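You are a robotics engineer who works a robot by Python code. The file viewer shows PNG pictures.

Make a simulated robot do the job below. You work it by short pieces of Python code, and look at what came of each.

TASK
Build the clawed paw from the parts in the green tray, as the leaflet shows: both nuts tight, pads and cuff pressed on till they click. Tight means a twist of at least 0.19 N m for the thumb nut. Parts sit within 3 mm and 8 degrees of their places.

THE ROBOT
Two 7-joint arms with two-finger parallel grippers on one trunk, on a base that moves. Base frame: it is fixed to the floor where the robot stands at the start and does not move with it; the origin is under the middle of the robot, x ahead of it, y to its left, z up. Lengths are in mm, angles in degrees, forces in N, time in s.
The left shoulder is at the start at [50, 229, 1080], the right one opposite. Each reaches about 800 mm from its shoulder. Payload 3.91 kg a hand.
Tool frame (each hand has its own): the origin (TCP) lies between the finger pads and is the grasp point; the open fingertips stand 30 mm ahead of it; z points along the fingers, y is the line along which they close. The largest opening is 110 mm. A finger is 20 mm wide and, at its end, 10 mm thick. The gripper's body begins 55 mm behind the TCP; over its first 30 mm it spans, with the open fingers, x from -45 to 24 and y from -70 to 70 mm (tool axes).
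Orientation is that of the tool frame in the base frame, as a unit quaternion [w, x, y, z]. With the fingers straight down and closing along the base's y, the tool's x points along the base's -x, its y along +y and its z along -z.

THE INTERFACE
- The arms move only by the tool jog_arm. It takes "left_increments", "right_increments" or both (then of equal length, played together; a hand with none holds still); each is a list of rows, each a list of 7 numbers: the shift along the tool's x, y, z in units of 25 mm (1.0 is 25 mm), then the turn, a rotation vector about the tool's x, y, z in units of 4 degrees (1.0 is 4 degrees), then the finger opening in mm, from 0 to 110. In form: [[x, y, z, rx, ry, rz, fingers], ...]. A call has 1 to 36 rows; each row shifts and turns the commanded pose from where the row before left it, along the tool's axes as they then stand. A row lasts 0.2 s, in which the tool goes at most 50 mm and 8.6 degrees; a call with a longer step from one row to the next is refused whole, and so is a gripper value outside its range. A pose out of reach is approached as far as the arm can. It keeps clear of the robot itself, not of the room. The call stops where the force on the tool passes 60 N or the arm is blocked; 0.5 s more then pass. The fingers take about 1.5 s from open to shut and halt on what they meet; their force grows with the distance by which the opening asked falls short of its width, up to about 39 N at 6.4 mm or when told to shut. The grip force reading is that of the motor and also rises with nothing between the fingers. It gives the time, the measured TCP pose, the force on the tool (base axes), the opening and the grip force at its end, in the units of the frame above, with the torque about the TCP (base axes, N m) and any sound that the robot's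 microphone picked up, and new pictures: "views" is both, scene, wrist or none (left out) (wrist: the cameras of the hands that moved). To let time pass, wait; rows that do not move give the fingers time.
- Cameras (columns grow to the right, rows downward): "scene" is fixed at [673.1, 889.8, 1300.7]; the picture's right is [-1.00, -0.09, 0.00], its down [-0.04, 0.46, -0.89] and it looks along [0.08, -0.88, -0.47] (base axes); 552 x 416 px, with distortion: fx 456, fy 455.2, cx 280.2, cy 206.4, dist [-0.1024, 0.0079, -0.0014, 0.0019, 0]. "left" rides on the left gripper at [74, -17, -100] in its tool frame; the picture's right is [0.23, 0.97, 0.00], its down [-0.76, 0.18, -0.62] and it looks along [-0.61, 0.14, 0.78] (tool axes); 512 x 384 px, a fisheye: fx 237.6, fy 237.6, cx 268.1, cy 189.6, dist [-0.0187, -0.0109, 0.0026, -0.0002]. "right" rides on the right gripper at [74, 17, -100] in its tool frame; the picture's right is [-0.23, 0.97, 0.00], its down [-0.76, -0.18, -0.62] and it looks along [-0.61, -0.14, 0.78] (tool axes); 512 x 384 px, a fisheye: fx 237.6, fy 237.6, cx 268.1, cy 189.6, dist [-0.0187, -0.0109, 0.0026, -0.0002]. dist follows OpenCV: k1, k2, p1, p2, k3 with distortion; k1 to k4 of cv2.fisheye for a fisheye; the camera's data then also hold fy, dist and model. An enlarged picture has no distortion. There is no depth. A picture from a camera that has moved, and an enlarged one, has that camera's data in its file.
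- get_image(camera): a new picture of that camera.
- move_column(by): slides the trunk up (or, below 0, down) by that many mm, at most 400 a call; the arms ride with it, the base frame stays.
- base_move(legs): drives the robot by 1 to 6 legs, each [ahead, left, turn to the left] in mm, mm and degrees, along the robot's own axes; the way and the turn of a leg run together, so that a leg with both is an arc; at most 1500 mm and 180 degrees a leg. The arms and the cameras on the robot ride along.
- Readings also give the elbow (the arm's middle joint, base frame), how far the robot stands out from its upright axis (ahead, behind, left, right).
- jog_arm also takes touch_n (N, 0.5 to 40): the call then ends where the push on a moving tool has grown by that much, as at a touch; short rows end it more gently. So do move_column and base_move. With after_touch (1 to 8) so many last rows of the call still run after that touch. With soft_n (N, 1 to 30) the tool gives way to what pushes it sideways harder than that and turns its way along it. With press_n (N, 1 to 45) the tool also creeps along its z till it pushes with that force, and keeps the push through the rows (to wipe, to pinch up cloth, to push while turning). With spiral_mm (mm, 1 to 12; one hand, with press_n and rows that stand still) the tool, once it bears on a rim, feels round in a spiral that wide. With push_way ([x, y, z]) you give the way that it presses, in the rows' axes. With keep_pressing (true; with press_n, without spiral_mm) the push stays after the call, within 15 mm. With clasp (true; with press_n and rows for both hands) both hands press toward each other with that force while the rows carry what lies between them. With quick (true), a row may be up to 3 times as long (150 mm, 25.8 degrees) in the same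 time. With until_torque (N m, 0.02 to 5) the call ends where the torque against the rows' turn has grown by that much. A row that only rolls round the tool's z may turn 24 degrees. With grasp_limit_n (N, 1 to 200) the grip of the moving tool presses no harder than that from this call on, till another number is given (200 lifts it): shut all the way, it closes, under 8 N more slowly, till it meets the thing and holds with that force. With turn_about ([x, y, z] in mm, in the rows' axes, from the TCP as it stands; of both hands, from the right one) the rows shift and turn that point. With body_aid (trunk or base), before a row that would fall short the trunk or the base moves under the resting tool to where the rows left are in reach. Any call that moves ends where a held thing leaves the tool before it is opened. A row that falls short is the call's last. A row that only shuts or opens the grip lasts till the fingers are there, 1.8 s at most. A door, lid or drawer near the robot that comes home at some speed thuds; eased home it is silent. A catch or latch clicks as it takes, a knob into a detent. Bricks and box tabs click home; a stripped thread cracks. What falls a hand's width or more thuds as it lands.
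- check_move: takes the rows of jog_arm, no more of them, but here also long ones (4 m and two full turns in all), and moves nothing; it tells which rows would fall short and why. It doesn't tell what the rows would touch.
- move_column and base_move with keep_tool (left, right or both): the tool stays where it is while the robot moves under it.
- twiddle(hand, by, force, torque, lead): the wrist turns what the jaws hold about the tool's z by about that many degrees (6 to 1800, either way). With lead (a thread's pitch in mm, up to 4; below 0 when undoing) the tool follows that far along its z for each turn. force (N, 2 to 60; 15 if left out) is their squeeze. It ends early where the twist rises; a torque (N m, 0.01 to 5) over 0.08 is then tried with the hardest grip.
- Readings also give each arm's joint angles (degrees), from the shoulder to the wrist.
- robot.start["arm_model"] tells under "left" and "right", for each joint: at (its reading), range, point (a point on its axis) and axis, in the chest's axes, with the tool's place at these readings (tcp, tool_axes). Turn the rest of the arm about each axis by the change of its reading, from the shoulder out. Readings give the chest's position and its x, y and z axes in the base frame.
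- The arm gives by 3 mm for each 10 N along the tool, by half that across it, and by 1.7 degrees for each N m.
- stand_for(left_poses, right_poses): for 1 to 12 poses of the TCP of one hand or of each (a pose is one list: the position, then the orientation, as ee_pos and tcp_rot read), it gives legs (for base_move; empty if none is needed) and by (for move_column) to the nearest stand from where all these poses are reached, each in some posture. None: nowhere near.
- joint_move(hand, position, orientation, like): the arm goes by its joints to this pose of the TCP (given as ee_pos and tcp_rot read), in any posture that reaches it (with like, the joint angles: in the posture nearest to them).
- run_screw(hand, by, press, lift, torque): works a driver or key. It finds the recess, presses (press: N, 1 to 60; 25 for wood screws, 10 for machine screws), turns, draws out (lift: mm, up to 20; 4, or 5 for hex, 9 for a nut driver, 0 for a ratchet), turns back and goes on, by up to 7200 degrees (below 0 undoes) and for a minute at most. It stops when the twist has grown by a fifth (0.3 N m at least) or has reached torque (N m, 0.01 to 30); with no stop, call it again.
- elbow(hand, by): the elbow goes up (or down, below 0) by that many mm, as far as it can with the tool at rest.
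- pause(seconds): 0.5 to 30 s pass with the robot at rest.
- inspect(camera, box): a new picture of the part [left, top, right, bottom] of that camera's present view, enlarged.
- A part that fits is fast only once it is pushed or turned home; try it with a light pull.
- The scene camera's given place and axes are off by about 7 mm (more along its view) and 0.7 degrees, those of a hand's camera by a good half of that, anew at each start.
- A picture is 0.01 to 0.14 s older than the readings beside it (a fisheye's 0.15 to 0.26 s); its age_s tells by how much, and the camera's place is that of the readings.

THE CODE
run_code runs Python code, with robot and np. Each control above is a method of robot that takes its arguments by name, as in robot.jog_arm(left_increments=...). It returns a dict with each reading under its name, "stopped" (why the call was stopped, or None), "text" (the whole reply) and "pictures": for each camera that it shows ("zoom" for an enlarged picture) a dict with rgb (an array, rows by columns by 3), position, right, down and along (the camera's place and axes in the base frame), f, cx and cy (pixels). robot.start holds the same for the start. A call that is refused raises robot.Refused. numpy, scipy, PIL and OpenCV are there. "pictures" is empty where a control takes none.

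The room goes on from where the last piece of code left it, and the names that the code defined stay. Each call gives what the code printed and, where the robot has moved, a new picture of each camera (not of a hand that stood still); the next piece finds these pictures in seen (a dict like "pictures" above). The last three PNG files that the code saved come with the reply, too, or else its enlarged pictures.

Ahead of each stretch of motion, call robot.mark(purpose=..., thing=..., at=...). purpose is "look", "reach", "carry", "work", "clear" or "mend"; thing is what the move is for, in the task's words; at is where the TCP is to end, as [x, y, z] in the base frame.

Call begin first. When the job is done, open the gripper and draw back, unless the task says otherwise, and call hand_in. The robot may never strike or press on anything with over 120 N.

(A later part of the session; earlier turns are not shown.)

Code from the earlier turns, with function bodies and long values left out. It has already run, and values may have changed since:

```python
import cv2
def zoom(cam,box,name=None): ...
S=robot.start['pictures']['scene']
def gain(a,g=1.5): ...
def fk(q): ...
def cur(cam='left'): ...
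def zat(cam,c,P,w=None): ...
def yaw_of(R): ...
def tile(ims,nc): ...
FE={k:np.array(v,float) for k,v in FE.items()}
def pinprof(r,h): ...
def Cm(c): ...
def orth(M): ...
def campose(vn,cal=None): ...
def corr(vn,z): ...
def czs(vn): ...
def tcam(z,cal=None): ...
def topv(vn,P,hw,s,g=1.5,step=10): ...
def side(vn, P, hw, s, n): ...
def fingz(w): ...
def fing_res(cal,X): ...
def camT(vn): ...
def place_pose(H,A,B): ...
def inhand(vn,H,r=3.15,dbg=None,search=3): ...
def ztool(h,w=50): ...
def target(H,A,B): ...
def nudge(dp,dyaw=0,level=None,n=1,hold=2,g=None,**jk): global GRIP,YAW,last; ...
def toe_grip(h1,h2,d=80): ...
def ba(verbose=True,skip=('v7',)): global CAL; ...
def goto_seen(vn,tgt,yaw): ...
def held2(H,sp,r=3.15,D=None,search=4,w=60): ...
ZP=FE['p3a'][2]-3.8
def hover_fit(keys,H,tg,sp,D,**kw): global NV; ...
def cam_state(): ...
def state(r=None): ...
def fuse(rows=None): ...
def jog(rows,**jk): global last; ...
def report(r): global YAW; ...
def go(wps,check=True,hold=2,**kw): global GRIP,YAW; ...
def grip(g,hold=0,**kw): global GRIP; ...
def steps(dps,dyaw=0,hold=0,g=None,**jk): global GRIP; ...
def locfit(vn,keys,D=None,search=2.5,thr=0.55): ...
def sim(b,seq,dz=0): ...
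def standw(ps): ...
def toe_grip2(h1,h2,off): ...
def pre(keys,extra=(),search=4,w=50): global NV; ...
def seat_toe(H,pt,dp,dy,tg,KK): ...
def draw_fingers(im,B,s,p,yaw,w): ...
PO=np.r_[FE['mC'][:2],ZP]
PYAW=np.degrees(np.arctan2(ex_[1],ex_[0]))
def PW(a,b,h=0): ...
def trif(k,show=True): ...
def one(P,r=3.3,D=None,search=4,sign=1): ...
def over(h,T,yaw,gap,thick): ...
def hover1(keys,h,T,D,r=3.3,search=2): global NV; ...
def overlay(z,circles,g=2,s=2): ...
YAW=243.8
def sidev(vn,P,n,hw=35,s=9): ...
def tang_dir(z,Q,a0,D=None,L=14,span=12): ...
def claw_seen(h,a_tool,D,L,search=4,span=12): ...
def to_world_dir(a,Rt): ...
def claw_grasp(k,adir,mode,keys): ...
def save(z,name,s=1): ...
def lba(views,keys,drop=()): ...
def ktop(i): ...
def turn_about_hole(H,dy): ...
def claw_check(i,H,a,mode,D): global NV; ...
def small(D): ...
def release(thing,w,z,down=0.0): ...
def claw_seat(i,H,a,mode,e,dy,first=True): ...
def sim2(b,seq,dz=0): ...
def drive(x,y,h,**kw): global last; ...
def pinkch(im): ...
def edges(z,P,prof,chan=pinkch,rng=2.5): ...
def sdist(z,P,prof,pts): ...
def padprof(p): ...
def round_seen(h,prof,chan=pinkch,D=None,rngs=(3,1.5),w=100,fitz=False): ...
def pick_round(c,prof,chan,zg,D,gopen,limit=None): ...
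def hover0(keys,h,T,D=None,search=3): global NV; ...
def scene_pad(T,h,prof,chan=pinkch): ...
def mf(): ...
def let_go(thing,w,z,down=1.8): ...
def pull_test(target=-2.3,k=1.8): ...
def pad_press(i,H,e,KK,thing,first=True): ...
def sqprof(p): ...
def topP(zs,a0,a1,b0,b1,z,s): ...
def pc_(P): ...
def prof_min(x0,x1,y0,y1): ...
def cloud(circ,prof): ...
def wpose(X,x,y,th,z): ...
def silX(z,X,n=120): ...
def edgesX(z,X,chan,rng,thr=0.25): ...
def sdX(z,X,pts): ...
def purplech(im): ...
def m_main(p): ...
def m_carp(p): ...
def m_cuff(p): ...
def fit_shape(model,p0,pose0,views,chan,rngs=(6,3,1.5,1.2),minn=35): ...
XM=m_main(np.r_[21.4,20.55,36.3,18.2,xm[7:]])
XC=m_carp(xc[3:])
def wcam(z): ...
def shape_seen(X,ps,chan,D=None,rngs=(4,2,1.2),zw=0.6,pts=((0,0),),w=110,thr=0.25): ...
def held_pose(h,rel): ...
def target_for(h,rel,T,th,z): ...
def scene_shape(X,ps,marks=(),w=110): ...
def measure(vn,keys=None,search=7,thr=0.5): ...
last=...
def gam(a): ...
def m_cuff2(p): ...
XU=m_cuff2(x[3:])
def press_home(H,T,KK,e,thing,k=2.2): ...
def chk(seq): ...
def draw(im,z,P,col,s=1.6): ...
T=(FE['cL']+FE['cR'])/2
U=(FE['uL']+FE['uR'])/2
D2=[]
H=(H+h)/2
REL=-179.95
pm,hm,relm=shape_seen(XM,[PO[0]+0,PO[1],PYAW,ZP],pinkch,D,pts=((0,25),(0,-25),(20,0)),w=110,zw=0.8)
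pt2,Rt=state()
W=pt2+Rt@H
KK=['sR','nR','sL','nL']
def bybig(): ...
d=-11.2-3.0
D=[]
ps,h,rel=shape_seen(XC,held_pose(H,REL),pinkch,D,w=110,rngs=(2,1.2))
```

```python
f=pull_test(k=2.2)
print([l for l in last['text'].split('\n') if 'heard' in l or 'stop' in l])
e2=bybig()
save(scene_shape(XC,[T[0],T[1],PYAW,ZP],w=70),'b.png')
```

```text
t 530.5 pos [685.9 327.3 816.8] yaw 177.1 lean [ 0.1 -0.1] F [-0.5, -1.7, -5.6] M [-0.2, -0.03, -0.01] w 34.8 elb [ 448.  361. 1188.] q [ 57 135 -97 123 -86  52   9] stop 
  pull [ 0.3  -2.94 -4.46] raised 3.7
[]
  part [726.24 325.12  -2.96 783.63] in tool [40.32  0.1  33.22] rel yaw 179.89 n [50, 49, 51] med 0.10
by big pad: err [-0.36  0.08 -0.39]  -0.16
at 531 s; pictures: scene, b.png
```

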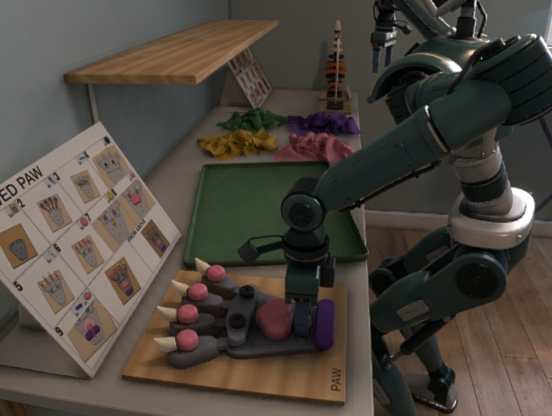

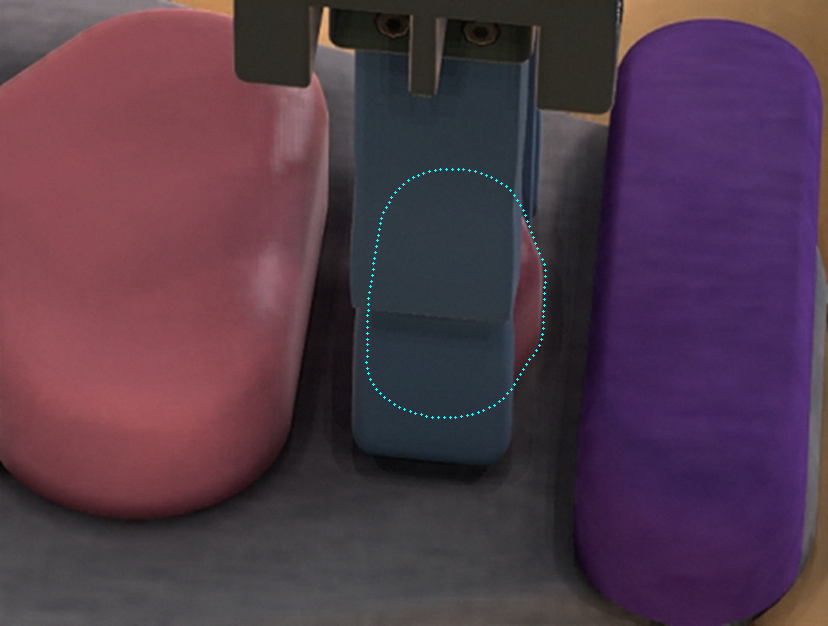

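```python
p,_=state()
END=[700,250,950]
robot.mark(purpose='clear',thing='small pad',at=END)
steps([[0,0,-1.6]],g=48);grip(48)
go([([p[0],p[1],856],YAW),(END,YAW)],v=32,g=80,gspan=(0.3,1))
zs=corr('s0',zat('scene',S,[760,322,795],250))
save(cv2.resize(gain(zs['rgb']),None,fx=2,fy=2,interpolation=cv2.INTER_CUBIC),'a.png')
zw_=zat('left',cur('left'),[765,322,795],300)
save(cv2.resize(gain(zw_['rgb']),None,fx=2,fy=2,interpolation=cv2.INTER_CUBIC),'b.png')
zl=zoom('scene',[0,120,190,390])
save(cv2.resize(gain(zl['rgb']),None,fx=2,fy=2,interpolation=cv2.INTER_CUBIC),'c.png')
```

```text
t 531.7 pos [686.2 327.8 815.8] yaw 177.2 lean [ 0.1 -0. ] F [0.0, 0.0, -0.6] M [-0.02, 0.04, 0.01] w 47.7 elb [ 450.  358. 1189.] q [ 57 135 -97 124 -86  52  10] stop 
t 532.0 pos [686.4 328.2 816.1] yaw 177.2 lean [0.1 0. ] F [-0.4, 1.0, 1.0] M [0.0, 0.0, 0.03] w 47.7 elb [ 450.  358. 1189.] q [ 57 135 -97 123 -86  52  10] stop 
t 534.3 pos [699.2 250.  949.1] yaw 177.1 lean [-0.1 -0.1] F [0.9, 0.2, 0.0] M [0.0, 0.01, 0.02] w 80.1 elb [ 422.  348. 1204.] q [ 59 141 -66 134 -70  76  20] stop
at 534 s; pictures: scene, left, a.png, b.png, c.png
```

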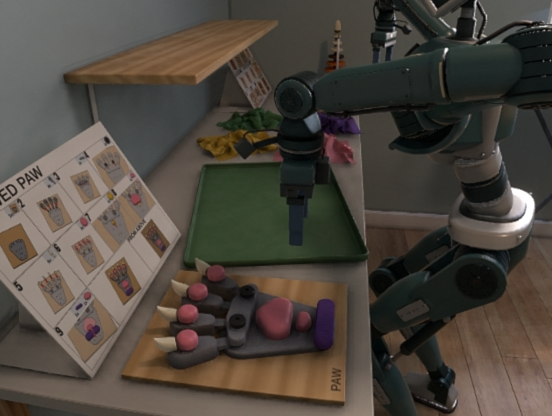

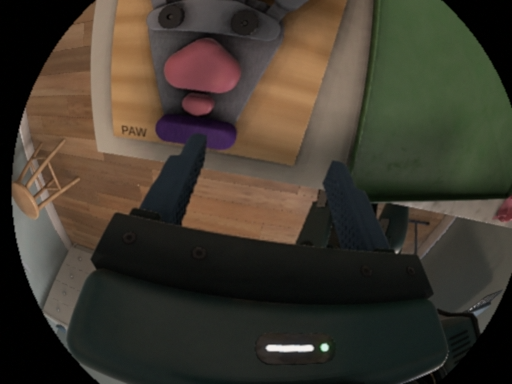

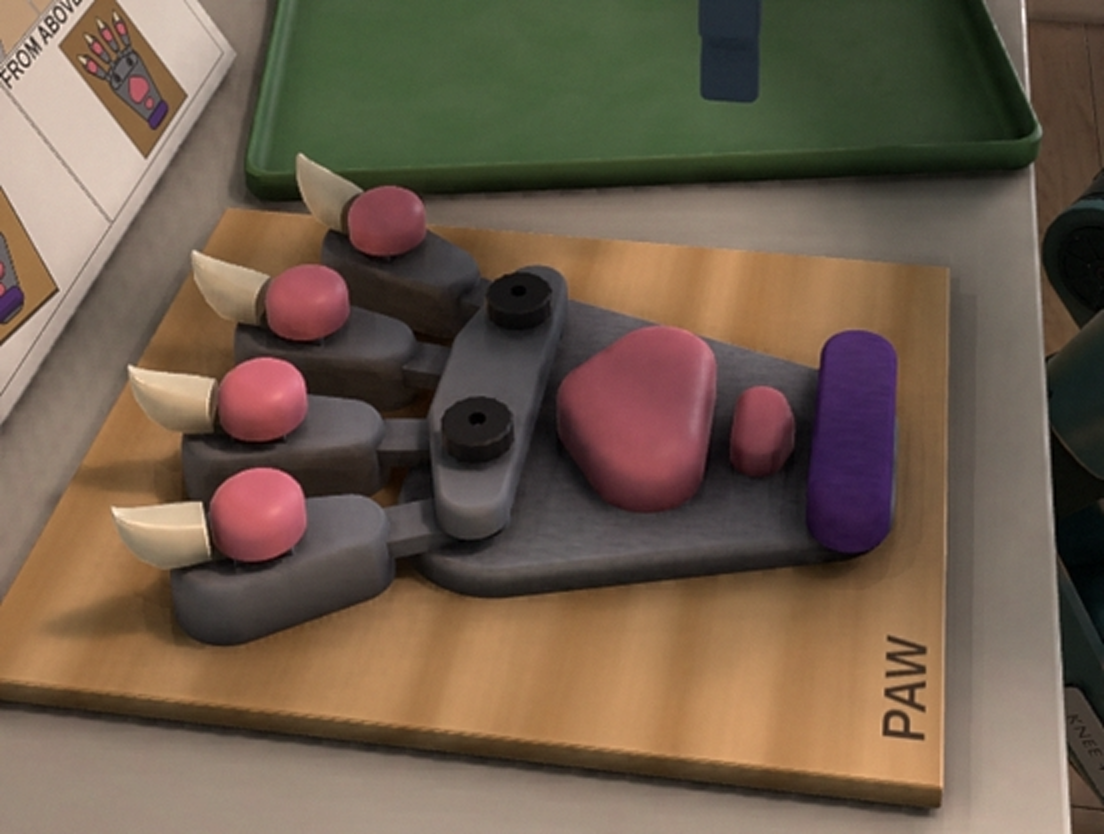

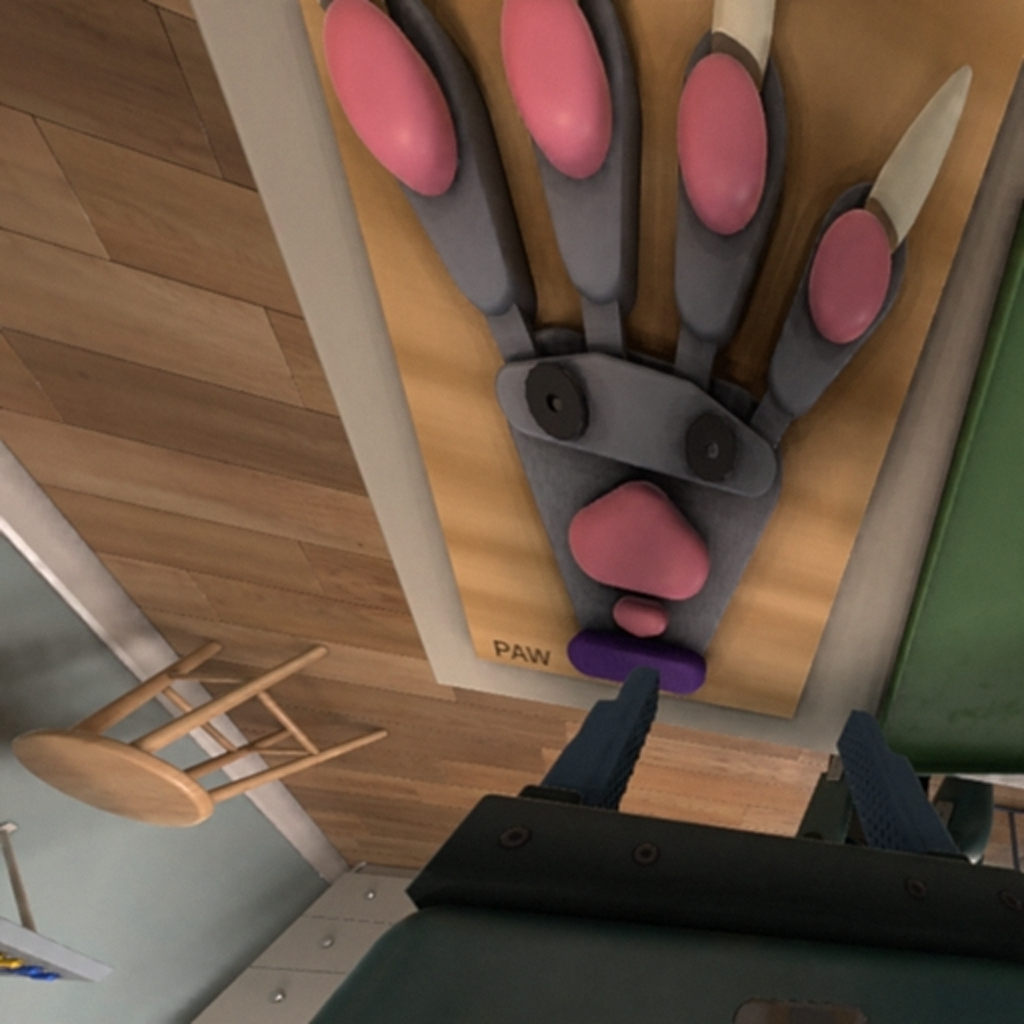

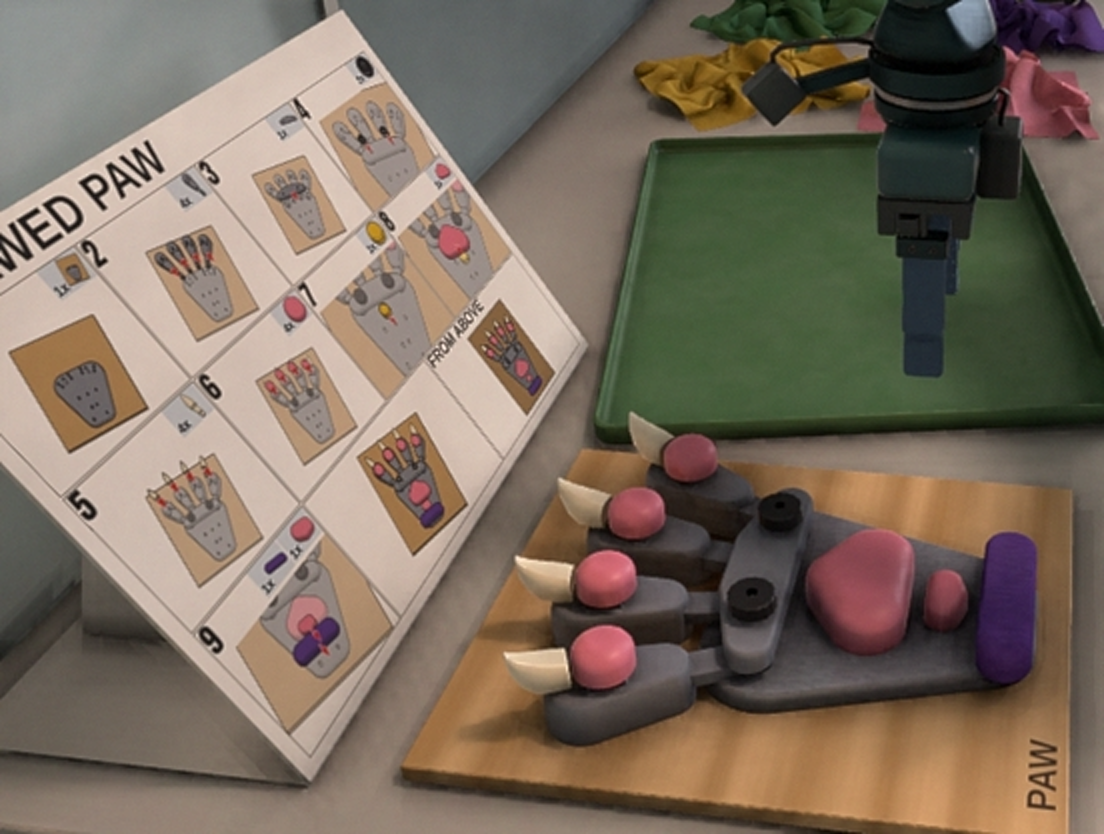

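```python
zs=corr('s0',zat('scene',S,[700,326,795],125));im=overlay(zs,[],g=1.6,s=2)
for X,c in((XM,PO),(XC,T),(XU,U)):
    for e_ in silX(zs,wpose(X,c[0],c[1],PYAW,ZP))[0]: cv2.circle(im,tuple(np.round((e_+.5)*2-.5).astype(int)),1,(0,255,255),-1)
save(im,'a.png')
zl=zoom('scene',[125,205,185,265]);save(cv2.resize(gain(zl['rgb']),None,fx=1.6,fy=1.6,interpolation=cv2.INTER_CUBIC),'b.png')
zs=corr('s0',zat('scene',S,[835,322,800],140));save(overlay(zs,[(FE[k],3.3) for k in('nL','nR')],g=1.6,s=2),'c.png')
```

```text
at 534 s; pictures: a.png, b.png, c.png
```

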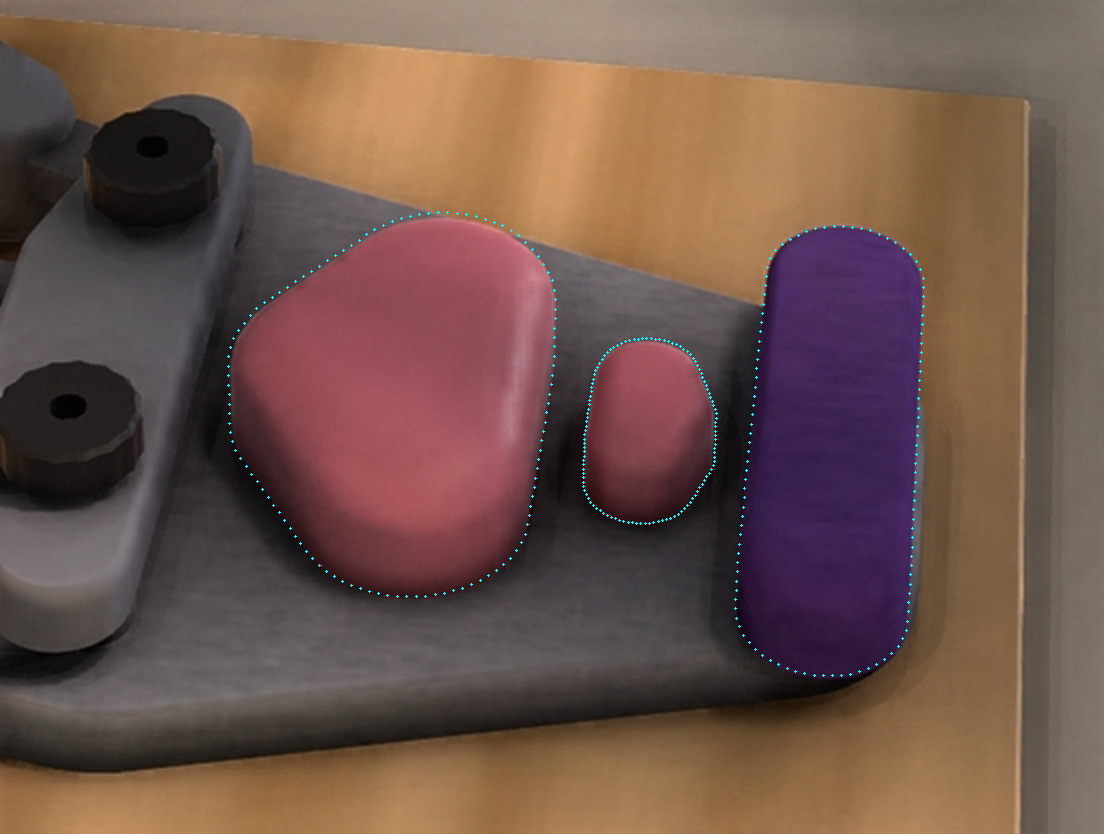

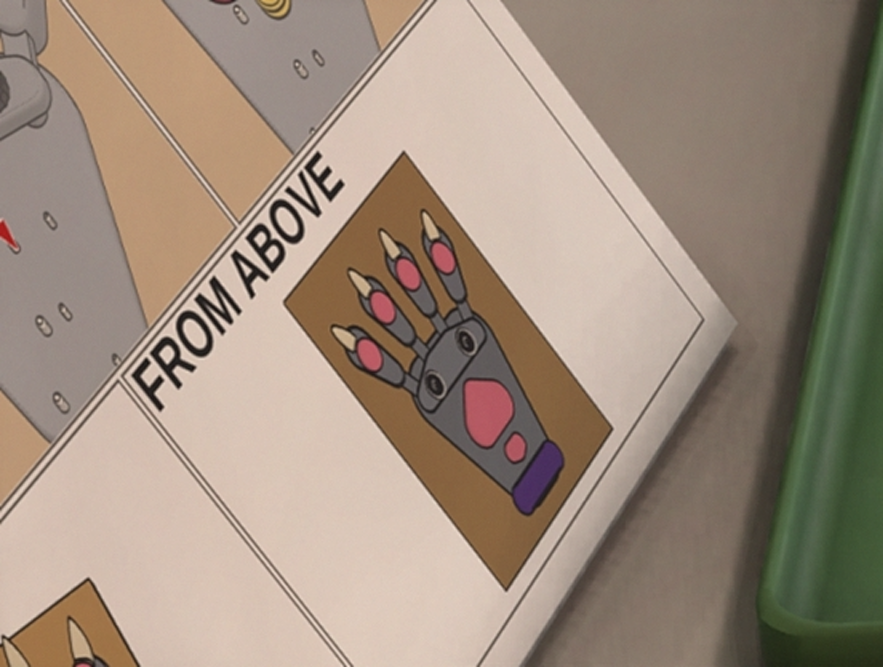

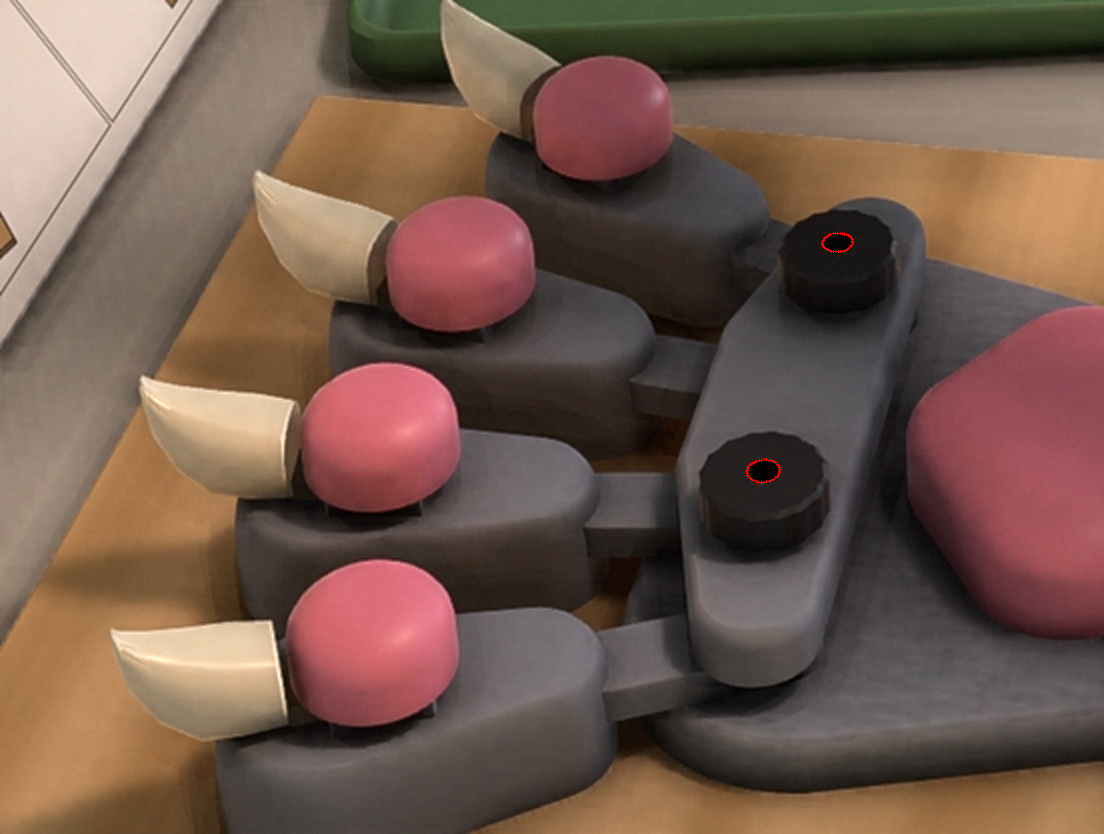

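Request:
hand_in()

```text
Handed in.
```

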